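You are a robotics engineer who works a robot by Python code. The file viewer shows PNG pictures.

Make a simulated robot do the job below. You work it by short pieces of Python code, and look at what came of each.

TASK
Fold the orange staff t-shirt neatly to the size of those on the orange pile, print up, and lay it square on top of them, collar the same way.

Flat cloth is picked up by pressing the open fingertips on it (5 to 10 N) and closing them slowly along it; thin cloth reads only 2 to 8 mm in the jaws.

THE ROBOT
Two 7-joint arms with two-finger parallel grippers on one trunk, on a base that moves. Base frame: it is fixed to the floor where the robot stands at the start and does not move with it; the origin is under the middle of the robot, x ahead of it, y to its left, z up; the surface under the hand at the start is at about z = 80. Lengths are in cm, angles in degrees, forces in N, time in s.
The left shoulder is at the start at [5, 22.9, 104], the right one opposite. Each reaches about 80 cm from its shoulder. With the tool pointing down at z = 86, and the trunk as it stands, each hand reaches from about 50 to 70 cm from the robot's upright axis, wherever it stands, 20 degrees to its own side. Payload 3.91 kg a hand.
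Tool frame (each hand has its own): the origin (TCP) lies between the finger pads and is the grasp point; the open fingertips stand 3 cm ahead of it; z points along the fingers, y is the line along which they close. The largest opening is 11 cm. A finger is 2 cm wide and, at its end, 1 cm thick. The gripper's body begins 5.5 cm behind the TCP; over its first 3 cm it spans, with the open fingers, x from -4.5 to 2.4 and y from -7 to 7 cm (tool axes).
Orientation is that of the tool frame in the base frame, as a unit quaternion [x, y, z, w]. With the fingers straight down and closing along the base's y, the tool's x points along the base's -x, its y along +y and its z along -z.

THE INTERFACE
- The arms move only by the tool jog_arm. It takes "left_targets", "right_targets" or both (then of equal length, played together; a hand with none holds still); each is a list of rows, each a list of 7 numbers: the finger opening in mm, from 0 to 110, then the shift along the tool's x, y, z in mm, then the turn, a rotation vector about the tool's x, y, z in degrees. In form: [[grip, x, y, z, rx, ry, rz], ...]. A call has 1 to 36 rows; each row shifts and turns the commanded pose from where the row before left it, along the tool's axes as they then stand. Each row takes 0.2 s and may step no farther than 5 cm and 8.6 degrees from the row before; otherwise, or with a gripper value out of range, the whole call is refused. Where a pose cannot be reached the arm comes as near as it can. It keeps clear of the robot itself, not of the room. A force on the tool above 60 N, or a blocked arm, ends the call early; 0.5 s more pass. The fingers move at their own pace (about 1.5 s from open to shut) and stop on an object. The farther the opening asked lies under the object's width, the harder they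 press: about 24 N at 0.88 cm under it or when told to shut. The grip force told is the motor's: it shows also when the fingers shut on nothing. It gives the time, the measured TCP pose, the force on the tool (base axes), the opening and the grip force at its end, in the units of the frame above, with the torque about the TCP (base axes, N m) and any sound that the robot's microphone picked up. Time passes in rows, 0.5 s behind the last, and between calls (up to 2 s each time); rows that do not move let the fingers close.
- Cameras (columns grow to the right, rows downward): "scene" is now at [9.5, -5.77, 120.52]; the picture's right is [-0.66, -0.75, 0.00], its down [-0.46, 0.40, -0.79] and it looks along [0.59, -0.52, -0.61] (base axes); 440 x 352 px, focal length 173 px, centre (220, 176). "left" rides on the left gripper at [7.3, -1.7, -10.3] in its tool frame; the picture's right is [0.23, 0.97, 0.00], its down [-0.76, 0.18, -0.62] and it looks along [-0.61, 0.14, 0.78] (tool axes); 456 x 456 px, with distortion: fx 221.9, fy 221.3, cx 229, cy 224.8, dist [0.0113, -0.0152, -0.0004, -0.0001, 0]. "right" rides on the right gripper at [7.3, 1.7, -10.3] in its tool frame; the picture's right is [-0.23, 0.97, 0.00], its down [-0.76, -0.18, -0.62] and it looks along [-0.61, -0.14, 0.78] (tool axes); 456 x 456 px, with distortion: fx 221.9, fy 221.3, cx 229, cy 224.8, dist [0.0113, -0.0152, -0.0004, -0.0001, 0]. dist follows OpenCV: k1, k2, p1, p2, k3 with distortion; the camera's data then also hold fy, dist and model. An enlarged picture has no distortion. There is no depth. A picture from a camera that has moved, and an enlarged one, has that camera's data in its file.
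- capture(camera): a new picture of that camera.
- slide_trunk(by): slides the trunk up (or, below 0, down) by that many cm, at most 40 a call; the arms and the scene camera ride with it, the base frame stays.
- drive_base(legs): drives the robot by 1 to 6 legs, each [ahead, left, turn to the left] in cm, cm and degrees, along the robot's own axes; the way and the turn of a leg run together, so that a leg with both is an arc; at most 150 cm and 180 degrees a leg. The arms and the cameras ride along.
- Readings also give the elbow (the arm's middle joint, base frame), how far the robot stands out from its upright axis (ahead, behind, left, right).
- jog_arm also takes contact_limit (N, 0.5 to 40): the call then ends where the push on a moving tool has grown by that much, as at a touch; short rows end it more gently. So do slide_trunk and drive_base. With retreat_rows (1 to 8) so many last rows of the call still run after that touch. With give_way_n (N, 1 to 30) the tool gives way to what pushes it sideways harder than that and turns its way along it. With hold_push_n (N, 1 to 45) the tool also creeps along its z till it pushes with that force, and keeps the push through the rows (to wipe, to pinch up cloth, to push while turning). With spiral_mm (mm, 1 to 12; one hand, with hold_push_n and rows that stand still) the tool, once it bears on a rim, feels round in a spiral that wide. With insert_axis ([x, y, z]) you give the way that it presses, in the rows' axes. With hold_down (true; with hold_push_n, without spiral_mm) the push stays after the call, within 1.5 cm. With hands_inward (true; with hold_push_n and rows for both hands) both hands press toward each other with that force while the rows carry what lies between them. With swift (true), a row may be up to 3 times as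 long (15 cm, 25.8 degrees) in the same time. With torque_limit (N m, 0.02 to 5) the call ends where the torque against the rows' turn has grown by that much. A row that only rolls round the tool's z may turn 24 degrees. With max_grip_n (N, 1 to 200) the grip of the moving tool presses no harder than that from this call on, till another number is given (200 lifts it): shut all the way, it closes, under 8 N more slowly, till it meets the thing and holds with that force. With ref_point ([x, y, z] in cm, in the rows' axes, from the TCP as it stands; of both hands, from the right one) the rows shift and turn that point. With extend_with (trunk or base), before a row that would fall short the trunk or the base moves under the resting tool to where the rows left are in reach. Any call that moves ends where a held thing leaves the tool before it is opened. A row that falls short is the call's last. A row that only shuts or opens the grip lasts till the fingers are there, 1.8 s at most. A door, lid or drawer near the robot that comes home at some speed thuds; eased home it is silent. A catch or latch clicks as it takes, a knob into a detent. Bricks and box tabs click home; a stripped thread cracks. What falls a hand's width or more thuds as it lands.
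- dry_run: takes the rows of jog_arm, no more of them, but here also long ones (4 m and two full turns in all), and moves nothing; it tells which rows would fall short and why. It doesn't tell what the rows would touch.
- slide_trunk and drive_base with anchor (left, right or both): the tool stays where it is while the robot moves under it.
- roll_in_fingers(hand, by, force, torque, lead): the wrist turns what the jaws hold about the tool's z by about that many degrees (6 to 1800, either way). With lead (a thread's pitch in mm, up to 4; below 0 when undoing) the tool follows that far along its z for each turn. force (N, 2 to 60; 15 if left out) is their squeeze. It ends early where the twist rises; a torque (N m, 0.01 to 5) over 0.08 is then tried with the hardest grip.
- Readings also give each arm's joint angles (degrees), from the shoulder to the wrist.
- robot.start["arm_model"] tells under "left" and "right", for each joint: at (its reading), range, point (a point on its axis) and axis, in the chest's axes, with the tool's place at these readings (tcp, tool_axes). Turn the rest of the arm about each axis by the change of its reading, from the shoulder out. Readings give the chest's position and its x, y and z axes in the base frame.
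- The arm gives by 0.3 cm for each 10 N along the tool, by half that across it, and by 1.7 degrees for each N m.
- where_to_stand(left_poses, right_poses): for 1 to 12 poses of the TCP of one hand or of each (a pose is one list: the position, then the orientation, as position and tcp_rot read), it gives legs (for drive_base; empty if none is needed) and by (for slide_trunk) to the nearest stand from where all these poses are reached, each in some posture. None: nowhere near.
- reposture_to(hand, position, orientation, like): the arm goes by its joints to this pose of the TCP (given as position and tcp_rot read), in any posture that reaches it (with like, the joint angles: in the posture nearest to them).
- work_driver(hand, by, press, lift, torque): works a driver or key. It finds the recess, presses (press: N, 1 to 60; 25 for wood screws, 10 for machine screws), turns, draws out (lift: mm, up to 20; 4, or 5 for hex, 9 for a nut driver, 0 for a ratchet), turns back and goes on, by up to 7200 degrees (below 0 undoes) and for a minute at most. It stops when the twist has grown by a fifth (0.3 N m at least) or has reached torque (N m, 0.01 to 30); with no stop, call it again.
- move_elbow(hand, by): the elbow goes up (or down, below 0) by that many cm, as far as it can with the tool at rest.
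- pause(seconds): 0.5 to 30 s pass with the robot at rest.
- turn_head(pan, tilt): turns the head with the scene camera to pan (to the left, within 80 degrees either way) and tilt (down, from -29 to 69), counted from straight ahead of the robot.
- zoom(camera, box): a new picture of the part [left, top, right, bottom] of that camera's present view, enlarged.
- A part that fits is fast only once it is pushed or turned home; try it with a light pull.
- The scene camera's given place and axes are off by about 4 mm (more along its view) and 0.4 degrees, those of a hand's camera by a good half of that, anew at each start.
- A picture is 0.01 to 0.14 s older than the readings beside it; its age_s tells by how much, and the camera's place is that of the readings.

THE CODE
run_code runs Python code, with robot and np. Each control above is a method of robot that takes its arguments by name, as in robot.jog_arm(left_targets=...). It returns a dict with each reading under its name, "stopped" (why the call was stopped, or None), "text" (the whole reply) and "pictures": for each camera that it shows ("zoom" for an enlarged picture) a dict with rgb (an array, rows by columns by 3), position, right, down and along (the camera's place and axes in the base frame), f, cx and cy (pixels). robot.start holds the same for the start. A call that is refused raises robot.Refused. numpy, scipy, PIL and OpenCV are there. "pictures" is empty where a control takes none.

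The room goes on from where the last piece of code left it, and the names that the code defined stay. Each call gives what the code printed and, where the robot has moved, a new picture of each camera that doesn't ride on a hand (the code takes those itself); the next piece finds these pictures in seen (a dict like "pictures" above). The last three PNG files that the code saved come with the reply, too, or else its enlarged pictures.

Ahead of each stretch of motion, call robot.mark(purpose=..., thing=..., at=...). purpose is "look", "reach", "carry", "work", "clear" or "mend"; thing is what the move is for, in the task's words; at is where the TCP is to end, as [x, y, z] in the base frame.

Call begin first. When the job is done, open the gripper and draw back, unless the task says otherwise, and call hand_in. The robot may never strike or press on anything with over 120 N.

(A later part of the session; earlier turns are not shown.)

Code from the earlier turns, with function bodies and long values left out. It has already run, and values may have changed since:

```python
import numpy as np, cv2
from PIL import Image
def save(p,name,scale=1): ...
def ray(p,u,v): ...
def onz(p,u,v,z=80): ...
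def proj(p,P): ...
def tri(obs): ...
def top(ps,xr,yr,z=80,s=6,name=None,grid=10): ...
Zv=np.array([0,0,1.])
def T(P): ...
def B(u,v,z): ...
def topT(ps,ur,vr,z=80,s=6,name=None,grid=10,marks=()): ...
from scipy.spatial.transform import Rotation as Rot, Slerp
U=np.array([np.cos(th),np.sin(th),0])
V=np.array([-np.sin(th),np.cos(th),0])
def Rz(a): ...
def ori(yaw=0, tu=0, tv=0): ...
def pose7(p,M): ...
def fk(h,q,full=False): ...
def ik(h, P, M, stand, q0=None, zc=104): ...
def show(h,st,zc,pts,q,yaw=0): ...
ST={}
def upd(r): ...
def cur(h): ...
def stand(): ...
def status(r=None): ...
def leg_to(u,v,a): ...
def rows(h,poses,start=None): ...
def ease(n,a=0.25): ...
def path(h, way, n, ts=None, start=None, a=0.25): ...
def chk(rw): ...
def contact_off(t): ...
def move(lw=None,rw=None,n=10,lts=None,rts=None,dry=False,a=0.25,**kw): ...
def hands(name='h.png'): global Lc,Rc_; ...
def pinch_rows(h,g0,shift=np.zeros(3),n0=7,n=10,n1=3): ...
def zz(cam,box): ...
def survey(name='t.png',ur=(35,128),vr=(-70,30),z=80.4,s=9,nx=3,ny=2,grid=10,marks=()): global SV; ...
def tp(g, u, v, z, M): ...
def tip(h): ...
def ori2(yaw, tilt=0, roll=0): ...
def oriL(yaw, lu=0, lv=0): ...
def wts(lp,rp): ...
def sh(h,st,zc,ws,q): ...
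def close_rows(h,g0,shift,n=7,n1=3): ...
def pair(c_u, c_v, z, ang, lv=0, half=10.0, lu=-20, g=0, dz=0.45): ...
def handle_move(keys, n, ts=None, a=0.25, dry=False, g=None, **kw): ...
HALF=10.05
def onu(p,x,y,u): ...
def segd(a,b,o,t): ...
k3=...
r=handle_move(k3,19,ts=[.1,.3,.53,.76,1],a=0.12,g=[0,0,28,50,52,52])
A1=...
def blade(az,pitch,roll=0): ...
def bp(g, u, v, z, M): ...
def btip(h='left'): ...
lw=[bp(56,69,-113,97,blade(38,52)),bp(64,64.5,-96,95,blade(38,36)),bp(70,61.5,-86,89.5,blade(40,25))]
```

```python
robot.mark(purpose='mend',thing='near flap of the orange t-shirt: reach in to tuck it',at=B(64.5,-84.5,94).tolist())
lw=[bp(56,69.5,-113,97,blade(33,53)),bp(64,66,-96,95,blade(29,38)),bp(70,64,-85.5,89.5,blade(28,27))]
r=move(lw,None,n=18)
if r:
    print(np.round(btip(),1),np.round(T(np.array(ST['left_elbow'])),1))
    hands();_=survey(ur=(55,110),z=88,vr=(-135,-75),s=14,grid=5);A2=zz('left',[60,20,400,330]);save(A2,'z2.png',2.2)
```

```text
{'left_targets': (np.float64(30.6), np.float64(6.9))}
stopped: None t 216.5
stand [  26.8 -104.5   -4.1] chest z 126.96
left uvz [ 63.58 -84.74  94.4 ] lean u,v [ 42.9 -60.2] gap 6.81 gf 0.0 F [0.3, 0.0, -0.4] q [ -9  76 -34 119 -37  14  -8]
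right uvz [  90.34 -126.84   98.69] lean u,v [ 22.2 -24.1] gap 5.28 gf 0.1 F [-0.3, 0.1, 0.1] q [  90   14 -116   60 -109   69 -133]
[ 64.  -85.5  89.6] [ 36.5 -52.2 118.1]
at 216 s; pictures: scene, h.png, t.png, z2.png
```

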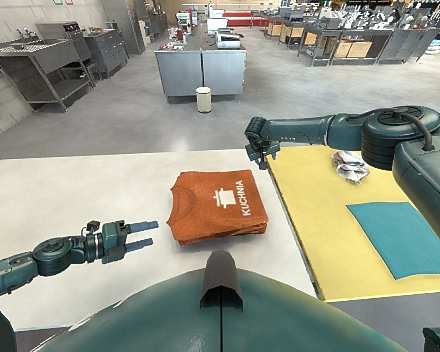

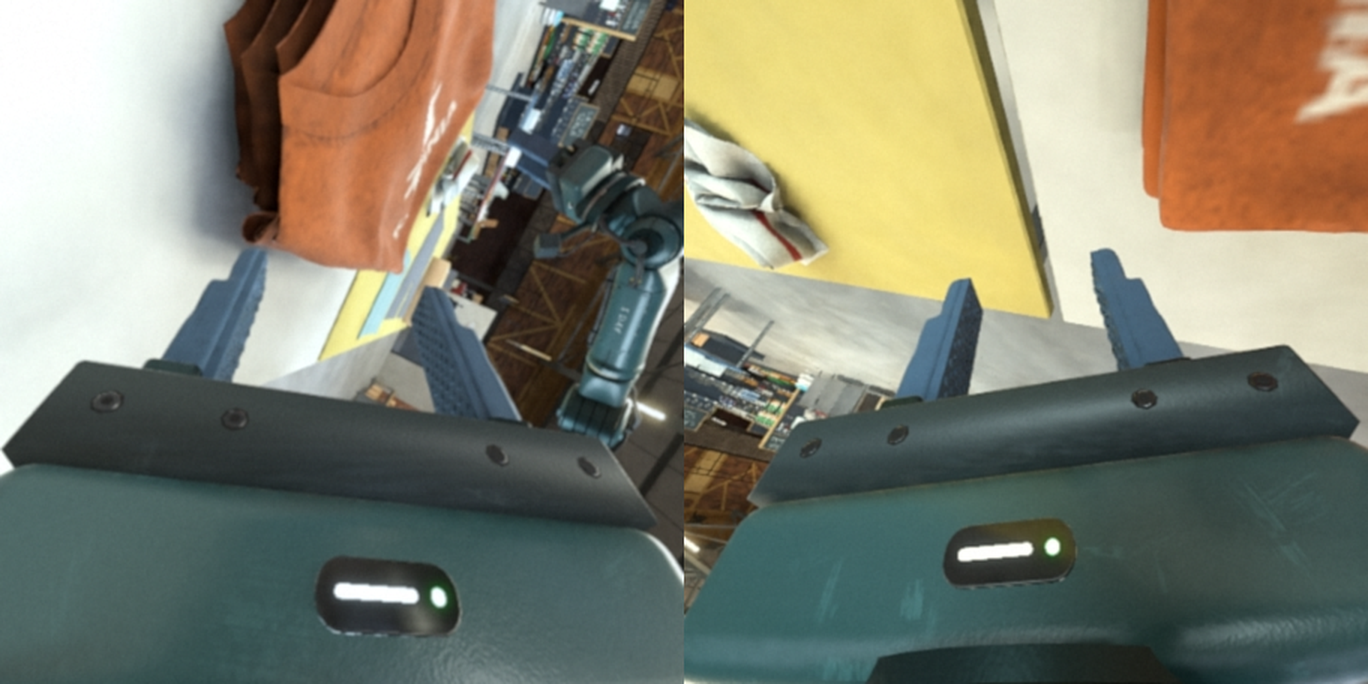

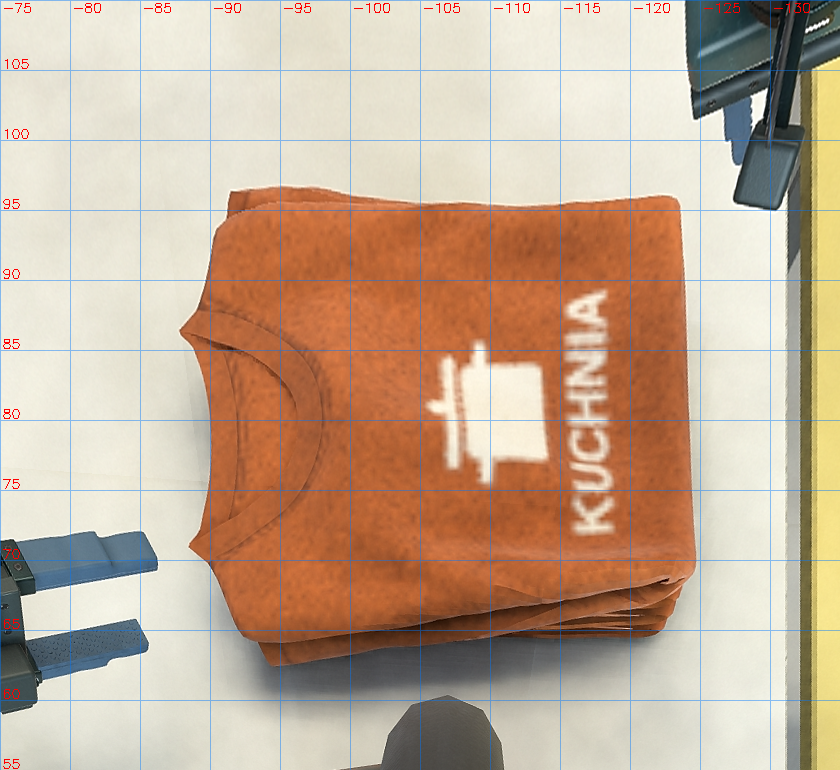

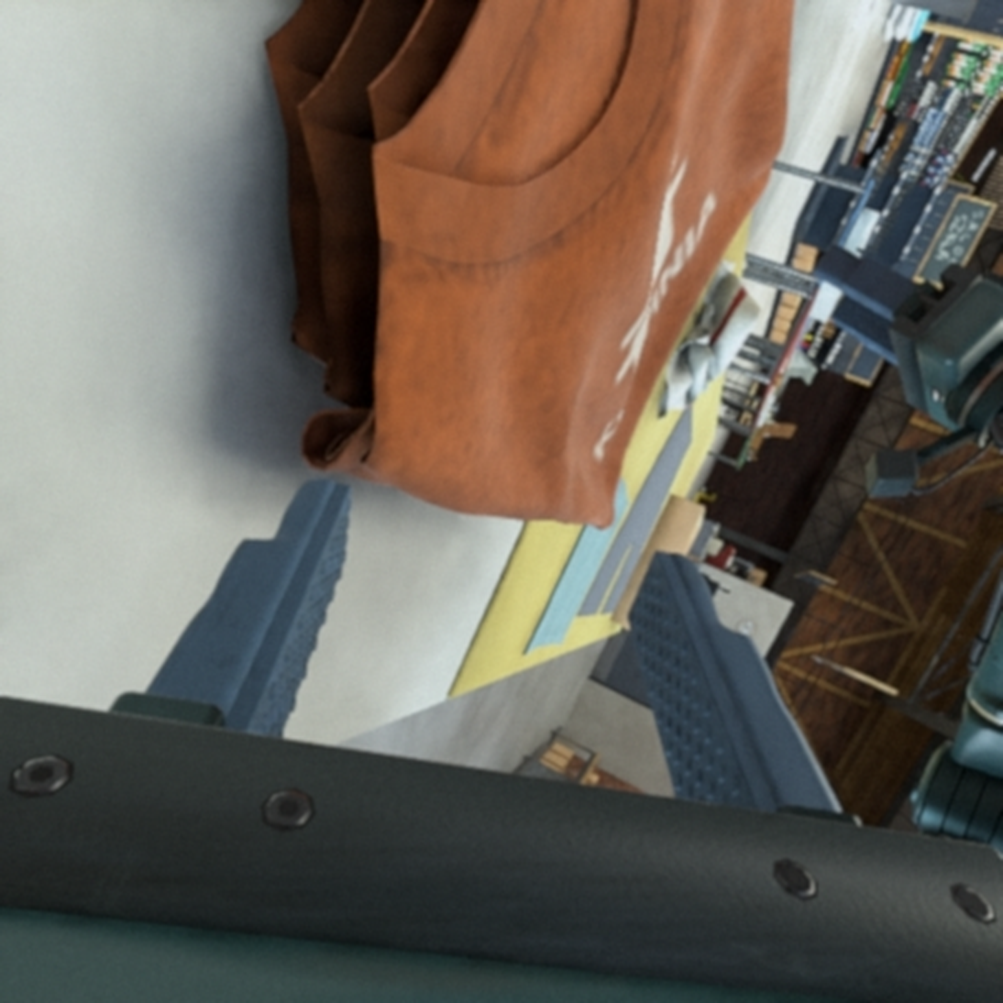

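```python
A2=zz('left',[140,115,220,195]);save(A2,'z2.png',2.2)
A1=zz('scene',[160,205,210,250]);save(A1,'z1.png',2.5)
A3=zz('left',[135,0,255,120]);save(A3,'z3.png',2.2)
print(T(np.array(A2['position'])))
```

```text
[ 65.35447399 -72.5239721   97.6       ]
at 216 s; pictures: z2.png, z1.png, z3.png
```

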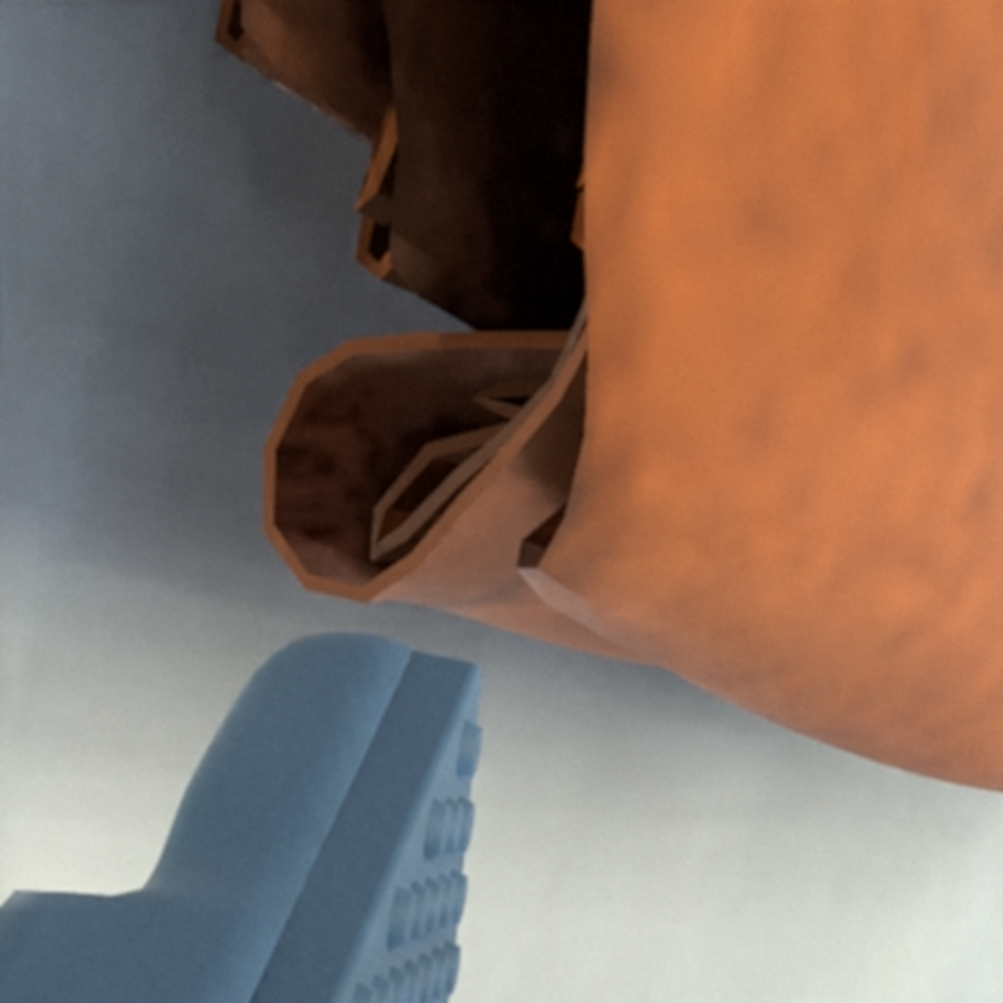

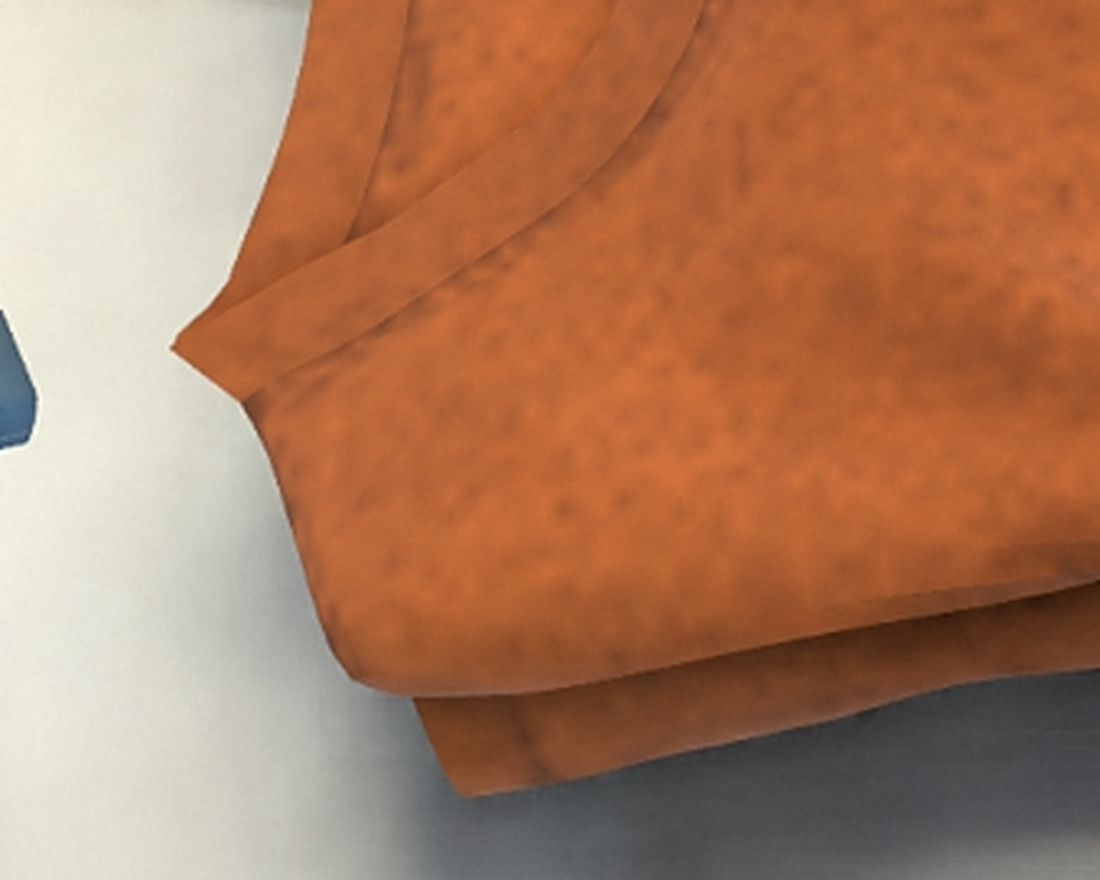

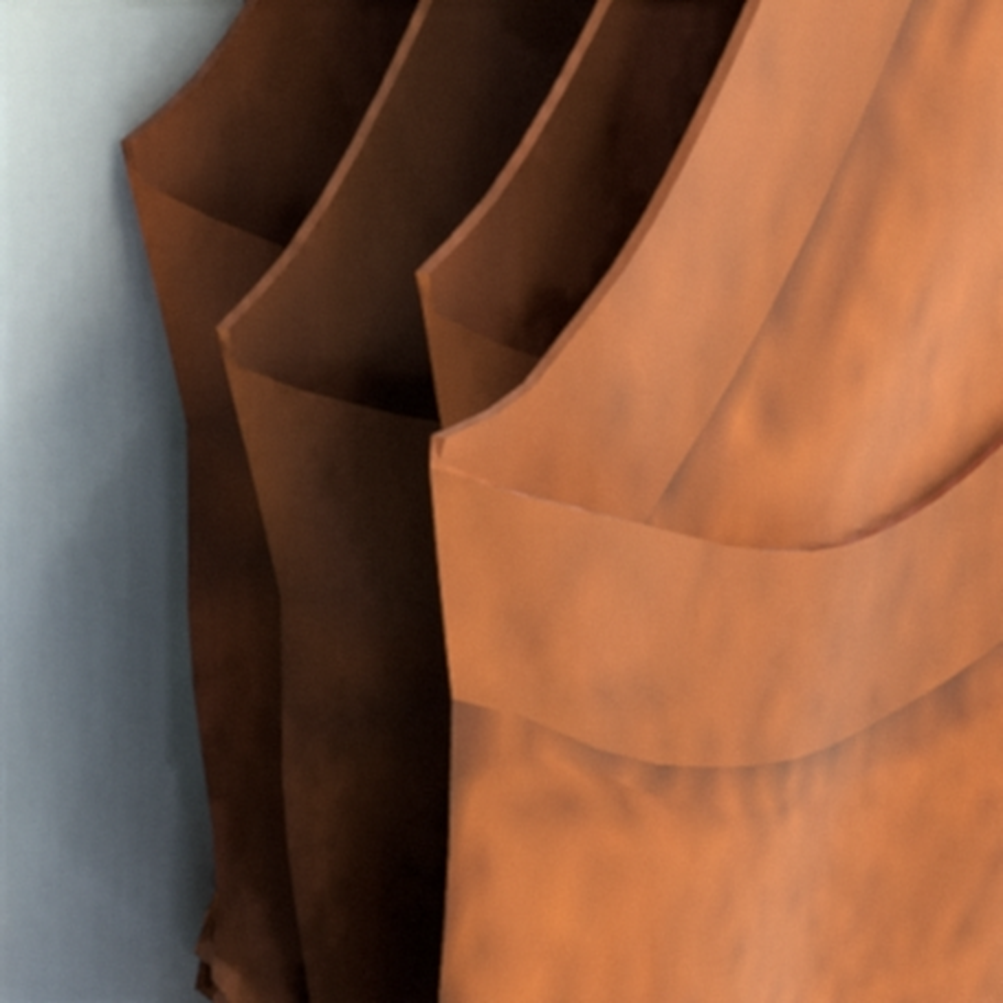

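```python
for n,(a,pb,b) in dict(tip=((173,348),A3,(436,445)),seam=((243,401),A3,(453,700)),hem=((467,797),A2,(305,588)),hem2=((455,780),A2,(372,600)),sh=((385,693),A2,(522,570)),sh2=((350,676),A2,(565,510))).items():
    P,e=tri([(A1,a[0]/2.5,a[1]/2.5),(pb,b[0]/2.2,b[1]/2.2)]);print(n,np.round(T(P),1),e)
def onv(p,x,y,v):
    o,d=ray(p,x,y);return T(o+d*(v-o@V)/(d@V))
for n,(x,y) in dict(bot=(265,480),out=(372,600),inn=(350,335),inn2=(570,330),flap=(480,490),flap2=(585,345),pile3=(572,235),pile2=(362,255),pile1=(220,38),innerloop=(372,555)).items():
    print(n,[np.round(onv(A2,x/2.2,y/2.2,v),1) for v in (-93,-94,-95)])
for n,(x,y) in dict(t1=(123,147),t2=(218,330),t3=(418,272)).items():
    print(n,[np.round(onv(A3,x/2.2,y/2.2,v),1) for v in (-88,-88.7,-89.5)])
print(np.round(btip(),2))
P,M=cur('left')
for nm,o in dict(padc=(0,-3.4,3),padx=(1,-3.4,3),padmx=(-1,-3.4,3),outx=(1,-4.4,3)).items():
    Q=P+M@np.array(o);print(nm,np.round(np.array(proj(A2,Q))*2.2),np.round(np.array(proj(A1,Q))*2.5))
```

```text
tip [ 72.4 -87.8  85.8] [np.float64(0.05), np.float64(0.05)]
seam [ 71.  -89.2  85.8] [np.float64(0.04), np.float64(0.04)]
hem [ 64.4 -93.5  83.4] [np.float64(0.07), np.float64(0.07)]
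hem2 [ 64.5 -93.4  84.1] [np.float64(0.0), np.float64(0.0)]
sh [ 65.3 -92.4  85.9] [np.float64(0.04), np.float64(0.04)]
sh2 [ 65.6 -91.9  86.2] [np.float64(0.15), np.float64(0.15)]
bot [array([ 65., -93.,  83.]), array([ 65. , -94. ,  82.3]), array([ 65. , -95. ,  81.6])]
out [array([ 64.5, -93. ,  84.3]), array([ 64.5, -94. ,  83.7]), array([ 64.4, -95. ,  83.1])]
inn [array([ 66.4, -93. ,  83.3]), array([ 66.4, -94. ,  82.6]), array([ 66.5, -95. ,  81.9])]
inn2 [array([ 67.1, -93. ,  85.1]), array([ 67.2, -94. ,  84.5]), array([ 67.3, -95. ,  83.9])]
flap [array([ 65.7, -93. ,  84.9]), array([ 65.7, -94. ,  84.3]), array([ 65.7, -95. ,  83.7])]
flap2 [array([ 67. , -93. ,  85.3]), array([ 67.1, -94. ,  84.7]), array([ 67.2, -95. ,  84.1])]
pile3 [array([ 67.8, -93. ,  84.9]), array([ 67.9, -94. ,  84.2]), array([ 68. , -95. ,  83.6])]
pile2 [array([ 67. , -93. ,  83.1]), array([ 67.1, -94. ,  82.4]), array([ 67.1, -95. ,  81.7])]
pile1 [array([ 68.1, -93. ,  81.2]), array([ 68.3, -94. ,  80.4]), array([ 68.4, -95. ,  79.6])]
innerloop [array([ 64.8, -93. ,  84.2]), array([ 64.8, -94. ,  83.5]), array([ 64.8, -95. ,  82.9])]
t1 [array([ 74.1, -88. ,  81.4]), array([ 74.5, -88.7,  80.7]), array([ 75. , -89.5,  79.8])]
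t2 [array([ 72.9, -88. ,  83. ]), array([ 73.2, -88.7,  82.4]), array([ 73.6, -89.5,  81.6])]
t3 [array([ 73.8, -88. ,  84.9]), array([ 74.2, -88.7,  84.3]), array([ 74.6, -89.5,  83.6])]
[ 64.01 -85.55  89.56]
padc [474. 794.] [-91. 679.]
padx [491. 617.] [-110.  629.]
padmx [458. 956.] [-73. 731.]
outx [289. 574.] [-122.  668.]
at 216 s; pictures: none, as the robot has not moved
```

```python
a1=pair(81.6,-123.2,91.5,180.8,-8,half=HALF,g=48,dz=0.4)
a2=pair(81.6,-123.2,87.2,180.8,-10,half=HALF,g=48,dz=0.4)
lw=[bp(60,66,-96,95.5,blade(29,40)),tp(52,70.5,-115,97,oriL(180,24,-15)),a1[0]]
rw=[tp(50,91.6,-125.5,95,oriL(0,21,-6)),a1[1]]
move(lw,rw,n=20,dry=True)
move(lw+[a2[0]],rw+[a2[1]],n=24,dry=True)
for st in ((26.8,-104.5,-4.1),(26.8,-104.5,-8),(26.5,-106,-7)):
    sh('left',st,127,[a2[0]],[58,-20,-84,58,-146,96,78]);sh('right',st,127,[a2[1]],[77,20,-101,54,-92,47,-146])
```

```text
{'left_targets': (np.float64(26.7), np.float64(5.9)), 'right_targets': (np.float64(4.2), np.float64(3.6))}
DRY: every row is in reach
{'left_targets': (np.float64(28.7), np.float64(5.5)), 'right_targets': (np.float64(5.8), np.float64(4.6))}
DRY: left hand would fall short: row 22, 23, 24 (row 22: the arm would meet the robot's body; short by 1.2 cm and 1.0 degrees; the last pose is in reach with the trunk moved by -5.0 cm; with extend_with the robot looks for a place from which the rows are in reach)
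  left (26.8, -104.5, -4.1) 127 [  71. -124.   90.] [  60  -20  -90   55 -140   88   81] 1.4 1.7 elb [ 30.  10. -14.] wr [ 38. -18. -19.]
  right (26.8, -104.5, -4.1) 127 [  91. -124.   90.] [  74   18 -101   47  -91   46 -152] 0.0 0.0 elb [ 34. -31.  -9.] wr [ 59. -18. -20.]
  left (26.8, -104.5, -8) 127 [  71. -124.   90.] [  57  -20  -83   52 -147   91   79] 0.0 0.0 elb [ 29.  11. -15.] wr [ 40. -17. -19.]
  right (26.8, -104.5, -8) 127 [  91. -124.   90.] [  73   10  -99   38  -89   47 -159] 0.0 0.0 elb [ 34. -26.  -9.] wr [ 60. -14. -20.]
  left (26.5, -106, -7) 127 [  71. -124.   90.] [  57  -18  -83   55 -147   91   79] 0.0 0.0 elb [ 29.  12. -16.] wr [ 40. -16. -19.]
  right (26.5, -106, -7) 127 [  91. -124.   90.] [  73    9  -99   38  -89   47 -157] 0.0 0.0 elb [ 34. -26.  -9.] wr [ 60. -14. -20.]
at 216 s; pictures: scene
```

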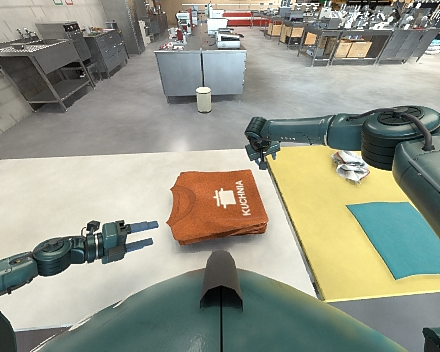

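```python
robot.mark(purpose='mend',thing='fold of the orange t-shirt: take it back to tighten its flared flaps',at=B(70.6,-123.7,90).tolist())
a1=pair(81.6,-123.0,97.0,180.8,-8,half=HALF,g=48,dz=0.4)
lw=[bp(60,66,-96,96,blade(29,40)),tp(52,70.5,-114,98.5,oriL(180,24,-15)),a1[0]]
r=move(lw,[a1[1]],n=19)
if r:
    r=robot.slide_trunk(by=-5);status(r);print(tip('left'),tip('right'))
    hands()
    a=topT([Lc],(62,100),(-132,-112),z=87.5,s=20,grid=2);b=topT([Rc_],(62,100),(-132,-112),z=87.2,s=20,grid=2)
    Image.fromarray(np.hstack([a,b])).save('z1.png')
```

```text
{'left_targets': (np.float64(27.0), np.float64(6.4)), 'right_targets': (np.float64(2.3), np.float64(2.1))}
stopped: None t 221.1
stand [  26.8 -104.5   -4.1] chest z 126.98
left uvz [  70.43 -123.59   99.77] lean u,v [20.1  8.6] gap 4.7 gf 0.0 F [0.3, -0.3, -0.5] q [  71  -20  -87   62 -131   97   84]
right uvz [  90.69 -123.19   99.42] lean u,v [19.9  8.2] gap 4.99 gf 0.1 F [-0.4, 0.0, 0.3] q [  85   24 -101   61  -93   56 -144]
stopped: None t 222.3
stand [  26.8 -104.5   -4.1] chest z 121.9
left uvz [  70.47 -123.58   94.81] lean u,v [20.1  8.5] gap 4.7 gf 0.1 F [0.2, -0.4, -0.5] q [  72  -20  -87   62 -130   97   84]
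right uvz [  90.66 -123.21   94.54] lean u,v [19.9  8.2] gap 4.99 gf 0.1 F [-0.6, 0.1, 0.1] q [  86   24 -103   62  -92   55 -144]
[  71.4953454  -123.16509595   92.02018529] [  91.67406461 -122.80956433   91.74486649]
at 222 s; pictures: scene, h.png, z1.png
```

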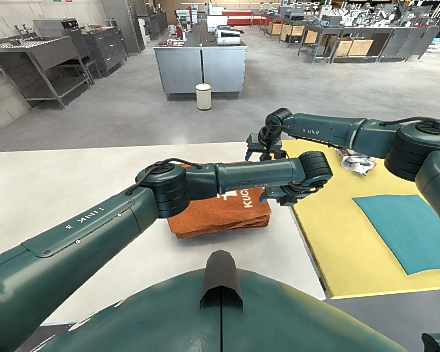

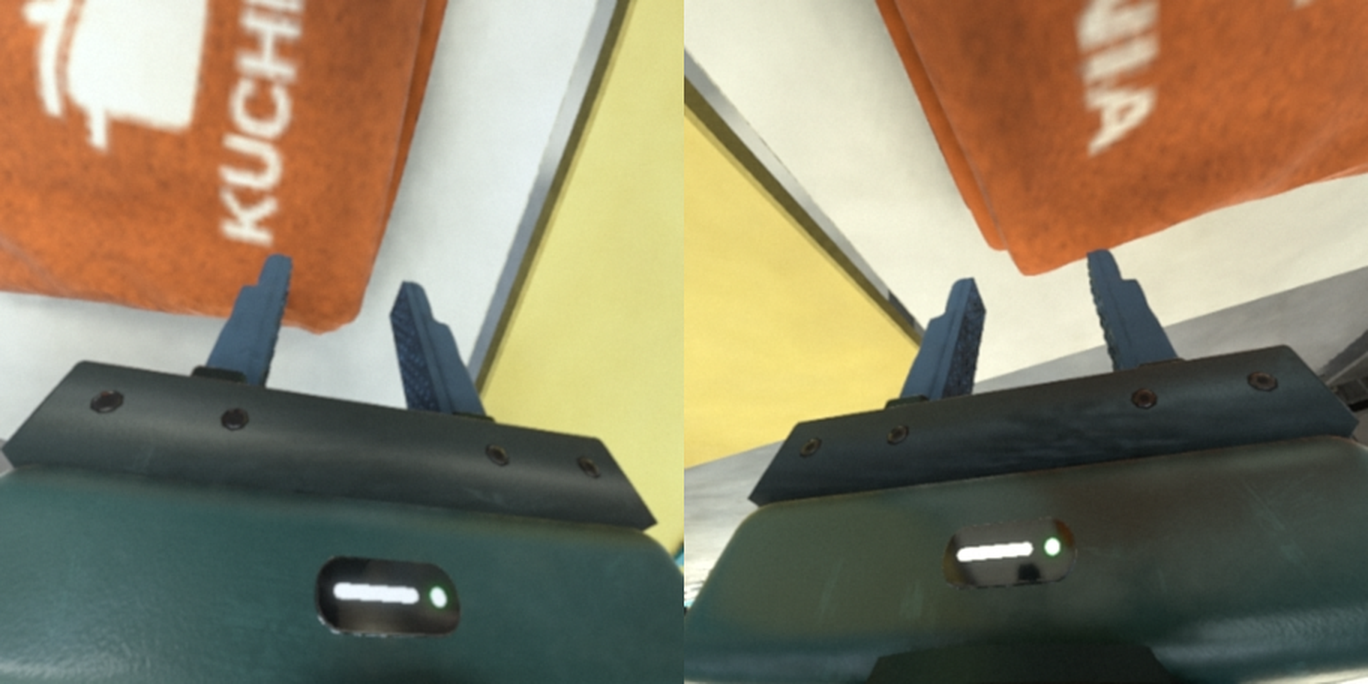

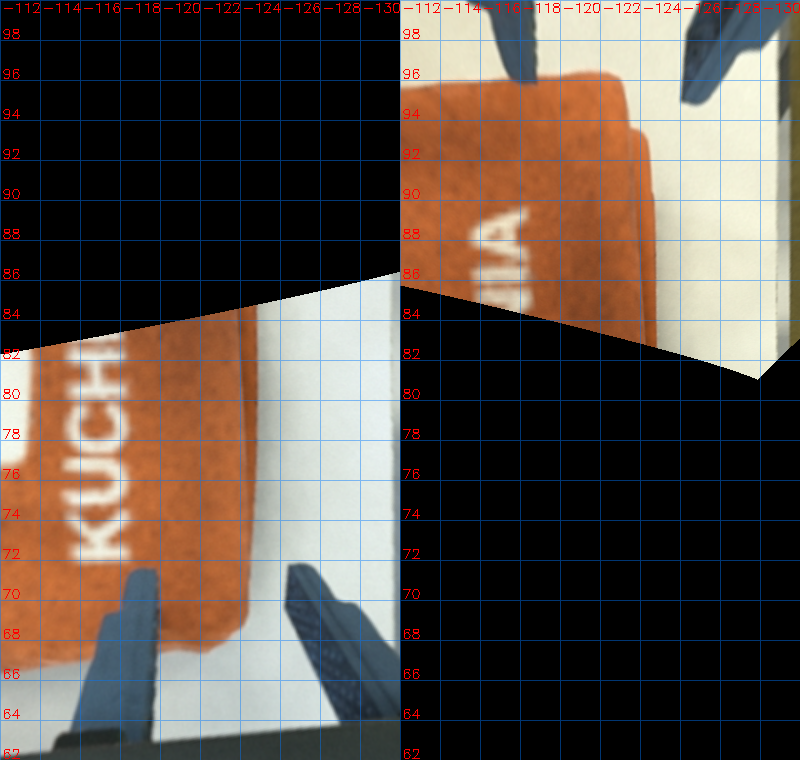

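```python
Ml=Rz(2.5)@oriL(180,20,8);Mr=Rz(2.5)@oriL(0,20,8)
r=move([tp(47,71.7,-123.3,88.4,Ml)],[tp(48,91.8,-122.5,88.0,Mr)],n=5)
if r:
    r=robot.jog_arm(left_targets=pinch_rows('left',47,1.6*V,n0=6,n=9,n1=3),right_targets=pinch_rows('right',48,1.6*V,n0=6,n=9,n1=3),hold_push_n=5);status(r)
    print(tip('left'),tip('right'))
    a=zz('left',[130,70,350,290]);b=zz('right',[110,70,330,290])
    Image.fromarray(np.hstack([a['rgb'],b['rgb']])).resize((1368,684),Image.LANCZOS).save('h.png')
    A1=zz('scene',[200,170,290,250]);save(A1,'z1.png',2.5)
```

```text
{'left_targets': (np.float64(8.8), np.float64(0.4)), 'right_targets': (np.float64(9.2), np.float64(0.4))}
stopped: None t 224.0
stand [  26.8 -104.5   -4.1] chest z 121.9
left uvz [  70.61 -123.79   91.07] lean u,v [19.8  9. ] gap 4.7 gf 0.2 F [0.3, -0.4, -0.1] q [  68  -22  -90   57 -132   93   85]
right uvz [  90.88 -122.89   90.71] lean u,v [19.6  8.8] gap 4.7 gf 0.0 F [-0.3, -0.2, 0.2] q [  82   21 -103   57  -92   52 -147]
stopped: None t 227.9
stand [  26.8 -104.5   -4.1] chest z 121.95
left uvz [  71.08 -121.97   90.07] lean u,v [20.   8.6] gap 0.67 gf 20.6 F [0.3, -0.7, 6.4] q [  67  -18  -90   61 -133   92   86]
right uvz [  91.32 -121.19   89.54] lean u,v [20.   8.6] gap 0.78 gf 19.4 F [-2.2, -1.8, 4.4] q [  80   18 -103   53  -92   51 -147]
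[  72.10164856 -121.54450128   87.27959895] [  92.34032316 -120.76915366   86.74976167]
at 228 s; pictures: scene, h.png, z1.png
```

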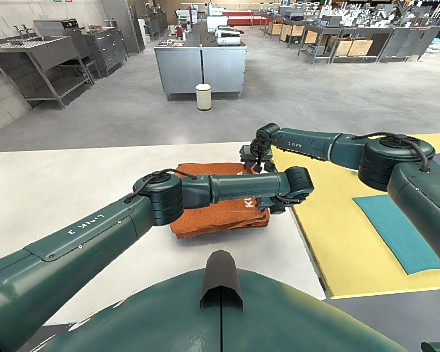

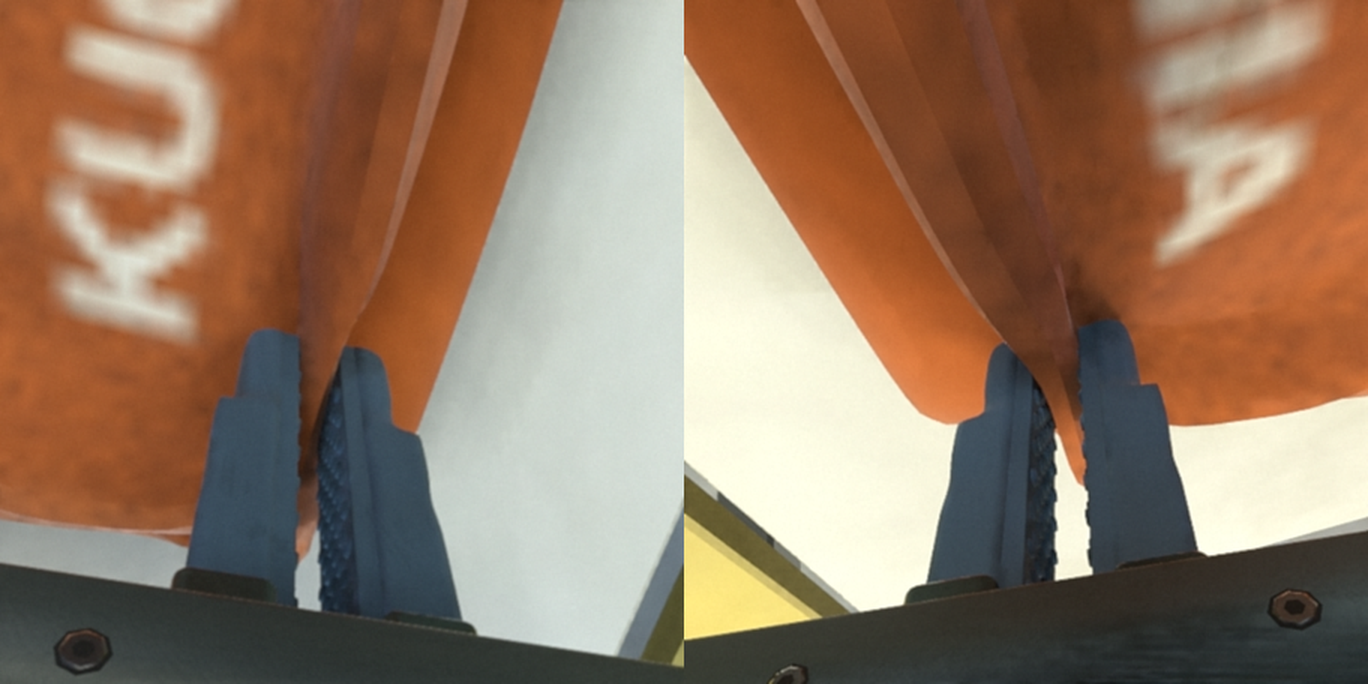

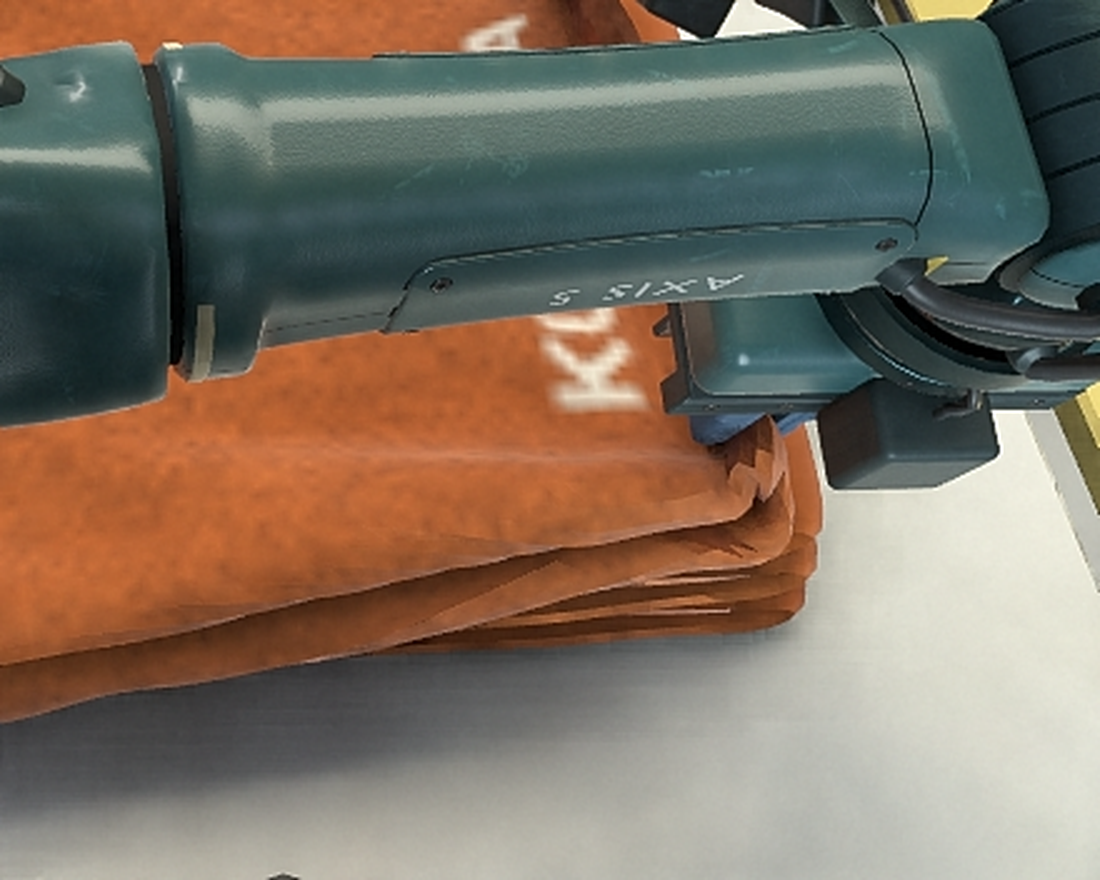

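```python
def hkey(lv=None,lu=-20):
    l,rr=tip('left'),tip('right');c=(l+rr)/2;d=rr-l
    z=cur('left')[1][:,2]
    if lv is None: lv=-np.degrees(np.arctan2(z@V,-z[2]))
    return (c[0],c[1],c[2]+0.2,180+np.degrees(np.arctan2(d[1],d[0])),lv,lu)
HALF=10.08
robot.mark(purpose='mend',thing='orange t-shirt: take it to the free table to tighten its flaps',at=B(66,-35,87).tolist())
k0=hkey();print(np.round(k0,1))
k4=[k0,(82,-119.5,95,182,-3,-20),(80,-119,110,181.5,8,-20),(77,-121.5,123,181,20,-20)]
r=handle_move(k4,18,ts=[.25,.63,1],a=0.2)
if r:
    hands();A1=zz('scene',[150,110,330,254]);save(A1,'z1.png',2.5)
```

```text
[  82.2 -121.2   87.2  182.2   -8.6  -20. ]
{'left_targets': (np.float64(27.1), np.float64(2.1)), 'right_targets': (np.float64(27.1), np.float64(2.1))}
stopped: None t 231.9
stand [  26.8 -104.5   -4.1] chest z 121.89
left uvz [  66.04 -120.84  125.32] lean u,v [ 21.3 -19.3] gap 0.67 gf 20.2 F [0.7, -0.5, -1.4] q [ 103   -4  -65   89 -101   99  101]
right uvz [  86.09 -120.5   124.97] lean u,v [ 20.9 -19.2] gap 0.72 gf 17.6 F [-0.2, 0.1, -0.7] q [ 119   12 -102   62  -90   96 -143]
at 233 s; pictures: scene, h.png, z1.png
```

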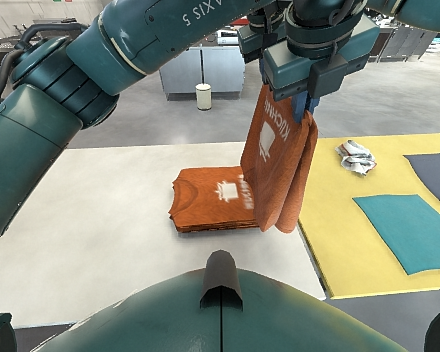

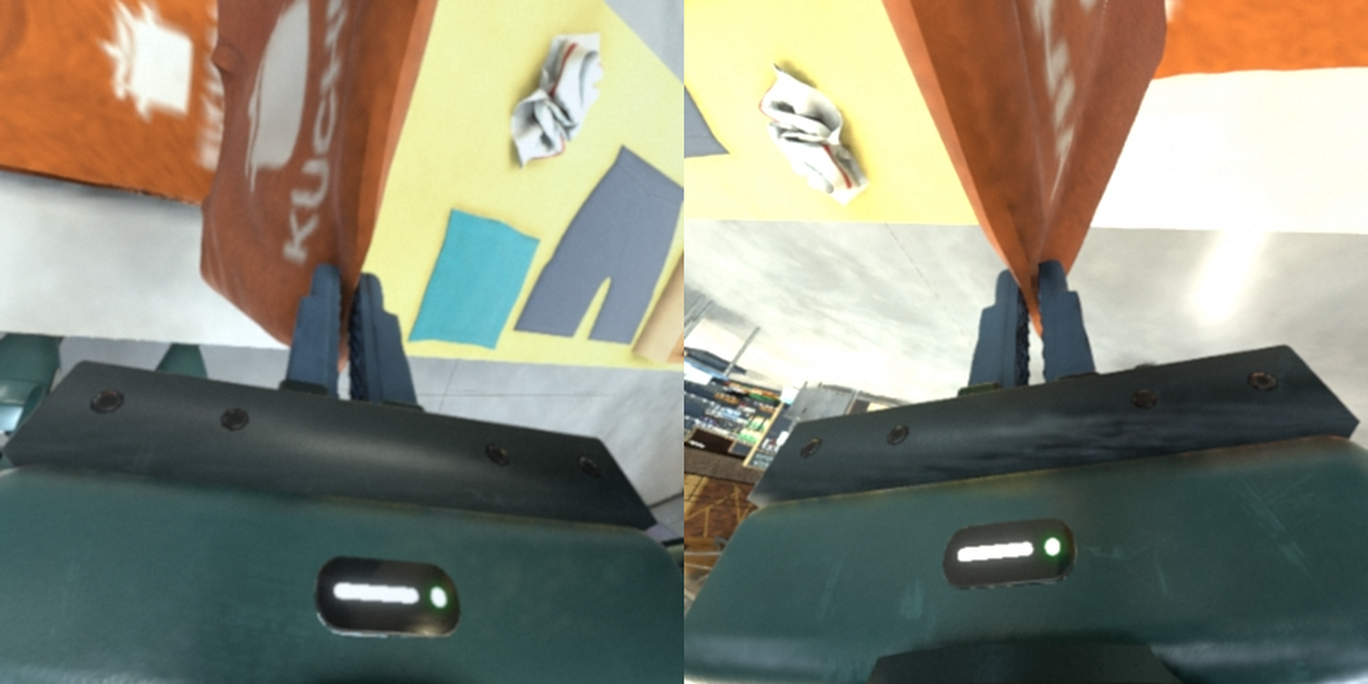

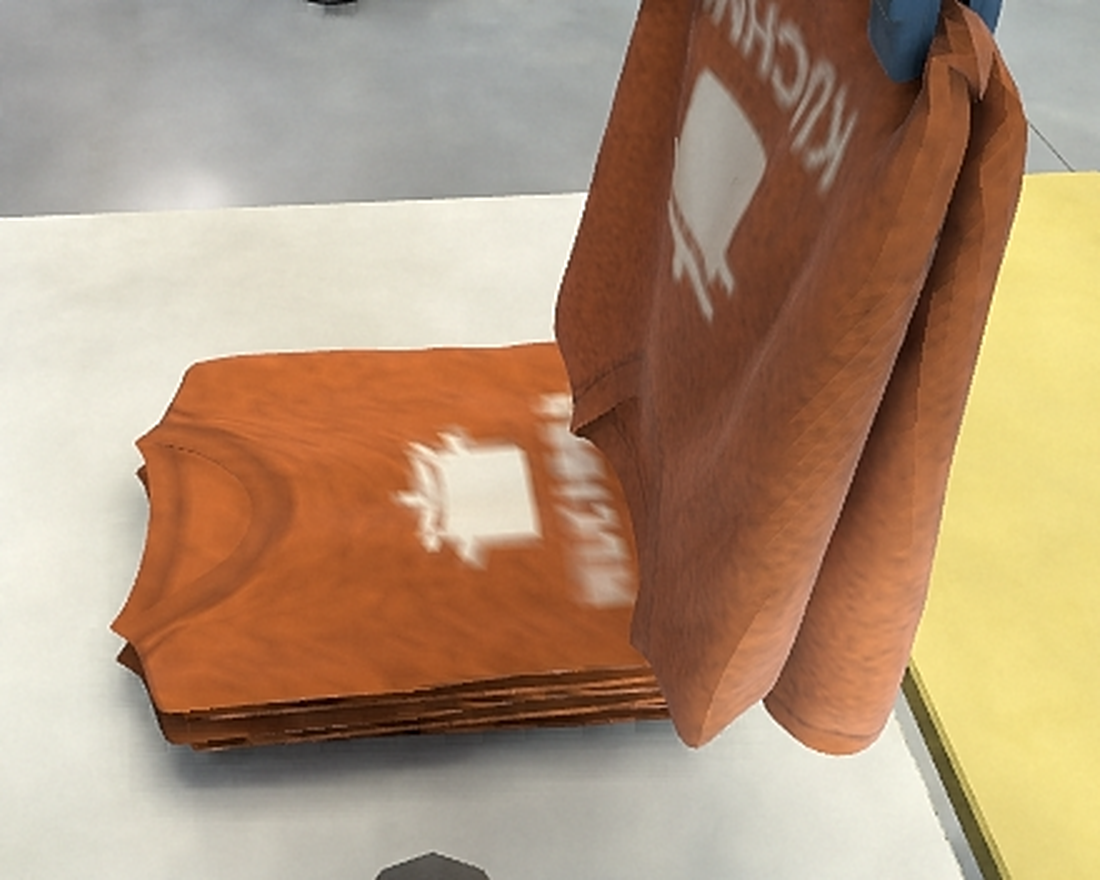

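```python
PILE=A1
for n,(x,y,z) in dict(NL=(163,712,85.3),FL=(190,365,85.3),tipN=(110,627,85),tipF=(135,442,85),nearmid=(600,668,86.2),farmid=(520,345,86.2)).items():
    print(n,np.round(T(onz(PILE,x/2.5,y/2.5,z)),1))
r=robot.drive_base(legs=[leg_to(27.3,-54,0)]);status(r)
r=robot.slide_trunk(by=-6);status(r)
k0=hkey();print(np.round(k0,1))
k5=[k0,(73,-71.5,113,180.5,20,-20),(72,-63,107,180,18,-20),(72,-52,98,180,12,-20),(72,-43,89,180,5,-20),(72,-38.5,84.2,180,2,-20)]
handle_move(k5,24,dry=True)
A1=zz('scene',[150,110,330,254]);save(A1,'z1.png',2.5)
```

```text
NL [ 67.9 -93.   85.3]
FL [ 95.4 -92.1  85.3]
tipN [ 73.8 -89.3  85. ]
tipF [ 88.4 -89.   85. ]
nearmid [  68.4 -116.7   86.2]
farmid [  94.9 -115.9   86.2]
stopped: None t 238.8
stand [ 28.  -54.    0.1] chest z 121.9
left uvz [ 67.61 -67.98 125.31] lean u,v [ 22.5 -17.8] gap 0.67 gf 20.5 F [0.7, -0.5, -1.4] q [ 103   -4  -65   89 -101   99  101]
right uvz [ 87.67 -66.2  124.98] lean u,v [ 22.1 -17.8] gap 0.72 gf 17.1 F [-0.3, 0.1, -0.8] q [ 119   12 -102   62  -90   96 -143]
stopped: None t 240.2
stand [ 27.9 -53.9   0.1] chest z 115.84
left uvz [ 67.57 -68.01 119.33] lean u,v [ 22.4 -17.9] gap 0.67 gf 20.5 F [0.7, -0.4, -1.3] q [ 103   -4  -65   89 -101   99  100]
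right uvz [ 87.64 -66.21 119.  ] lean u,v [ 22.2 -17.7] gap 0.72 gf 17.3 F [-0.4, 0.0, -0.6] q [ 119   12 -102   62  -90   96 -143]
[ 78.7 -68.  116.7 185.1  17.9 -20. ]
{'left_targets': (np.float64(37.3), np.float64(2.0)), 'right_targets': (np.float64(37.3), np.float64(2.0))}
DRY: every row is in reach
at 240 s; pictures: scene, z1.png
```

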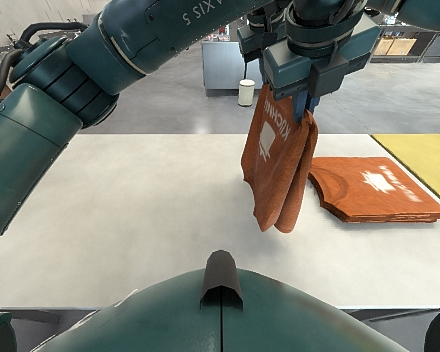

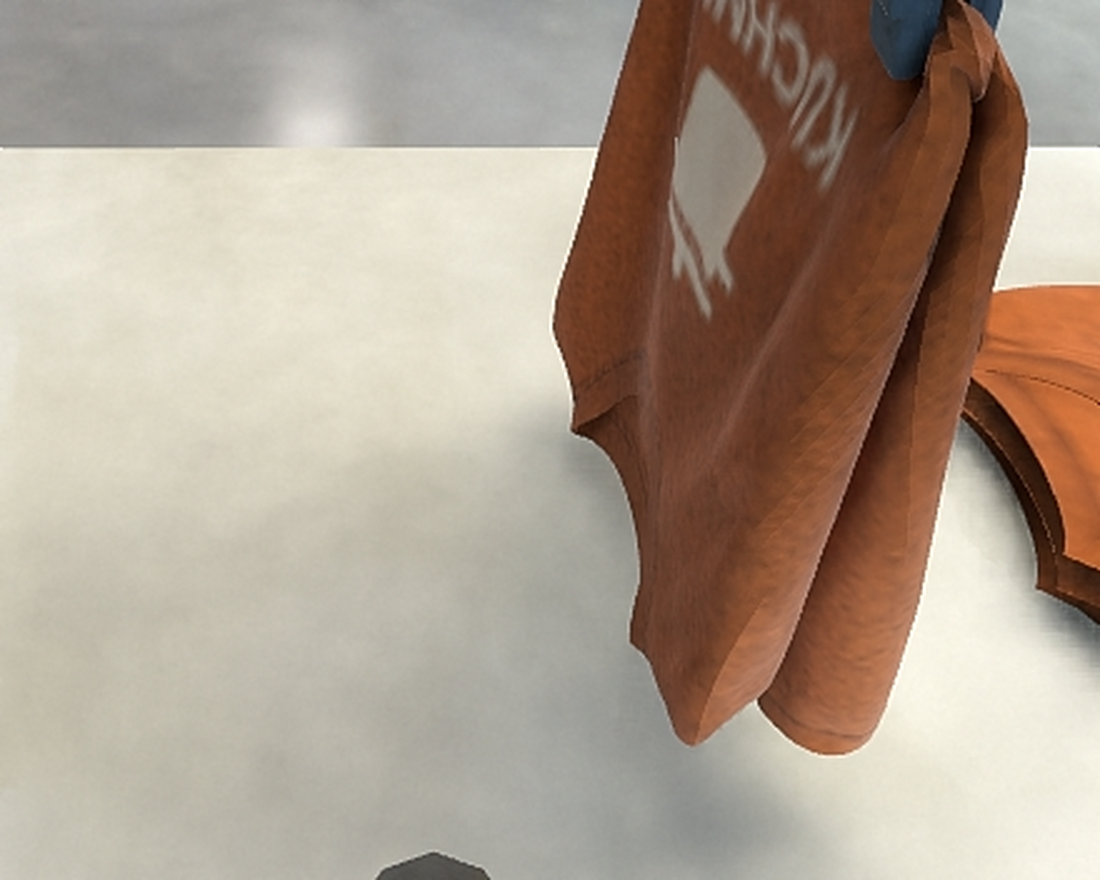

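```python
k5=[k0,(73,-68,116,181,18,-20),(72,-62.5,108.5,180,17,-20),(72,-52.5,98,180,12,-20),(72,-44,89.3,180,6,-20),(72,-39.5,84.2,180,2,-20)]
r=handle_move(k5,22,ts=[.17,.37,.63,.85,1],a=0.18)
if r:
    hands();_=survey(ur=(48,98),z=81.5,vr=(-90,-25),s=14,grid=5);A1=zz('scene',[170,160,330,288]);save(A1,'z1.png',2.5)
```

```text
{'left_targets': (np.float64(31.1), np.float64(2.0)), 'right_targets': (np.float64(30.7), np.float64(1.6))}
stopped: None t 245.7
stand [ 27.9 -53.9   0.1] chest z 115.88
left uvz [ 60.96 -39.36  86.96] lean u,v [19.9 -2.3] gap 0.67 gf 20.4 F [0.6, -0.8, -0.6] q [  71   50  -98  139 -136   83   93]
right uvz [ 81.03 -39.37  86.6 ] lean u,v [19.9 -2. ] gap 0.72 gf 17.8 F [-0.4, 0.1, 0.2] q [  84  -21 -109   45 -102   69 -108]
at 246 s; pictures: scene, h.png, t.png, z1.png
```

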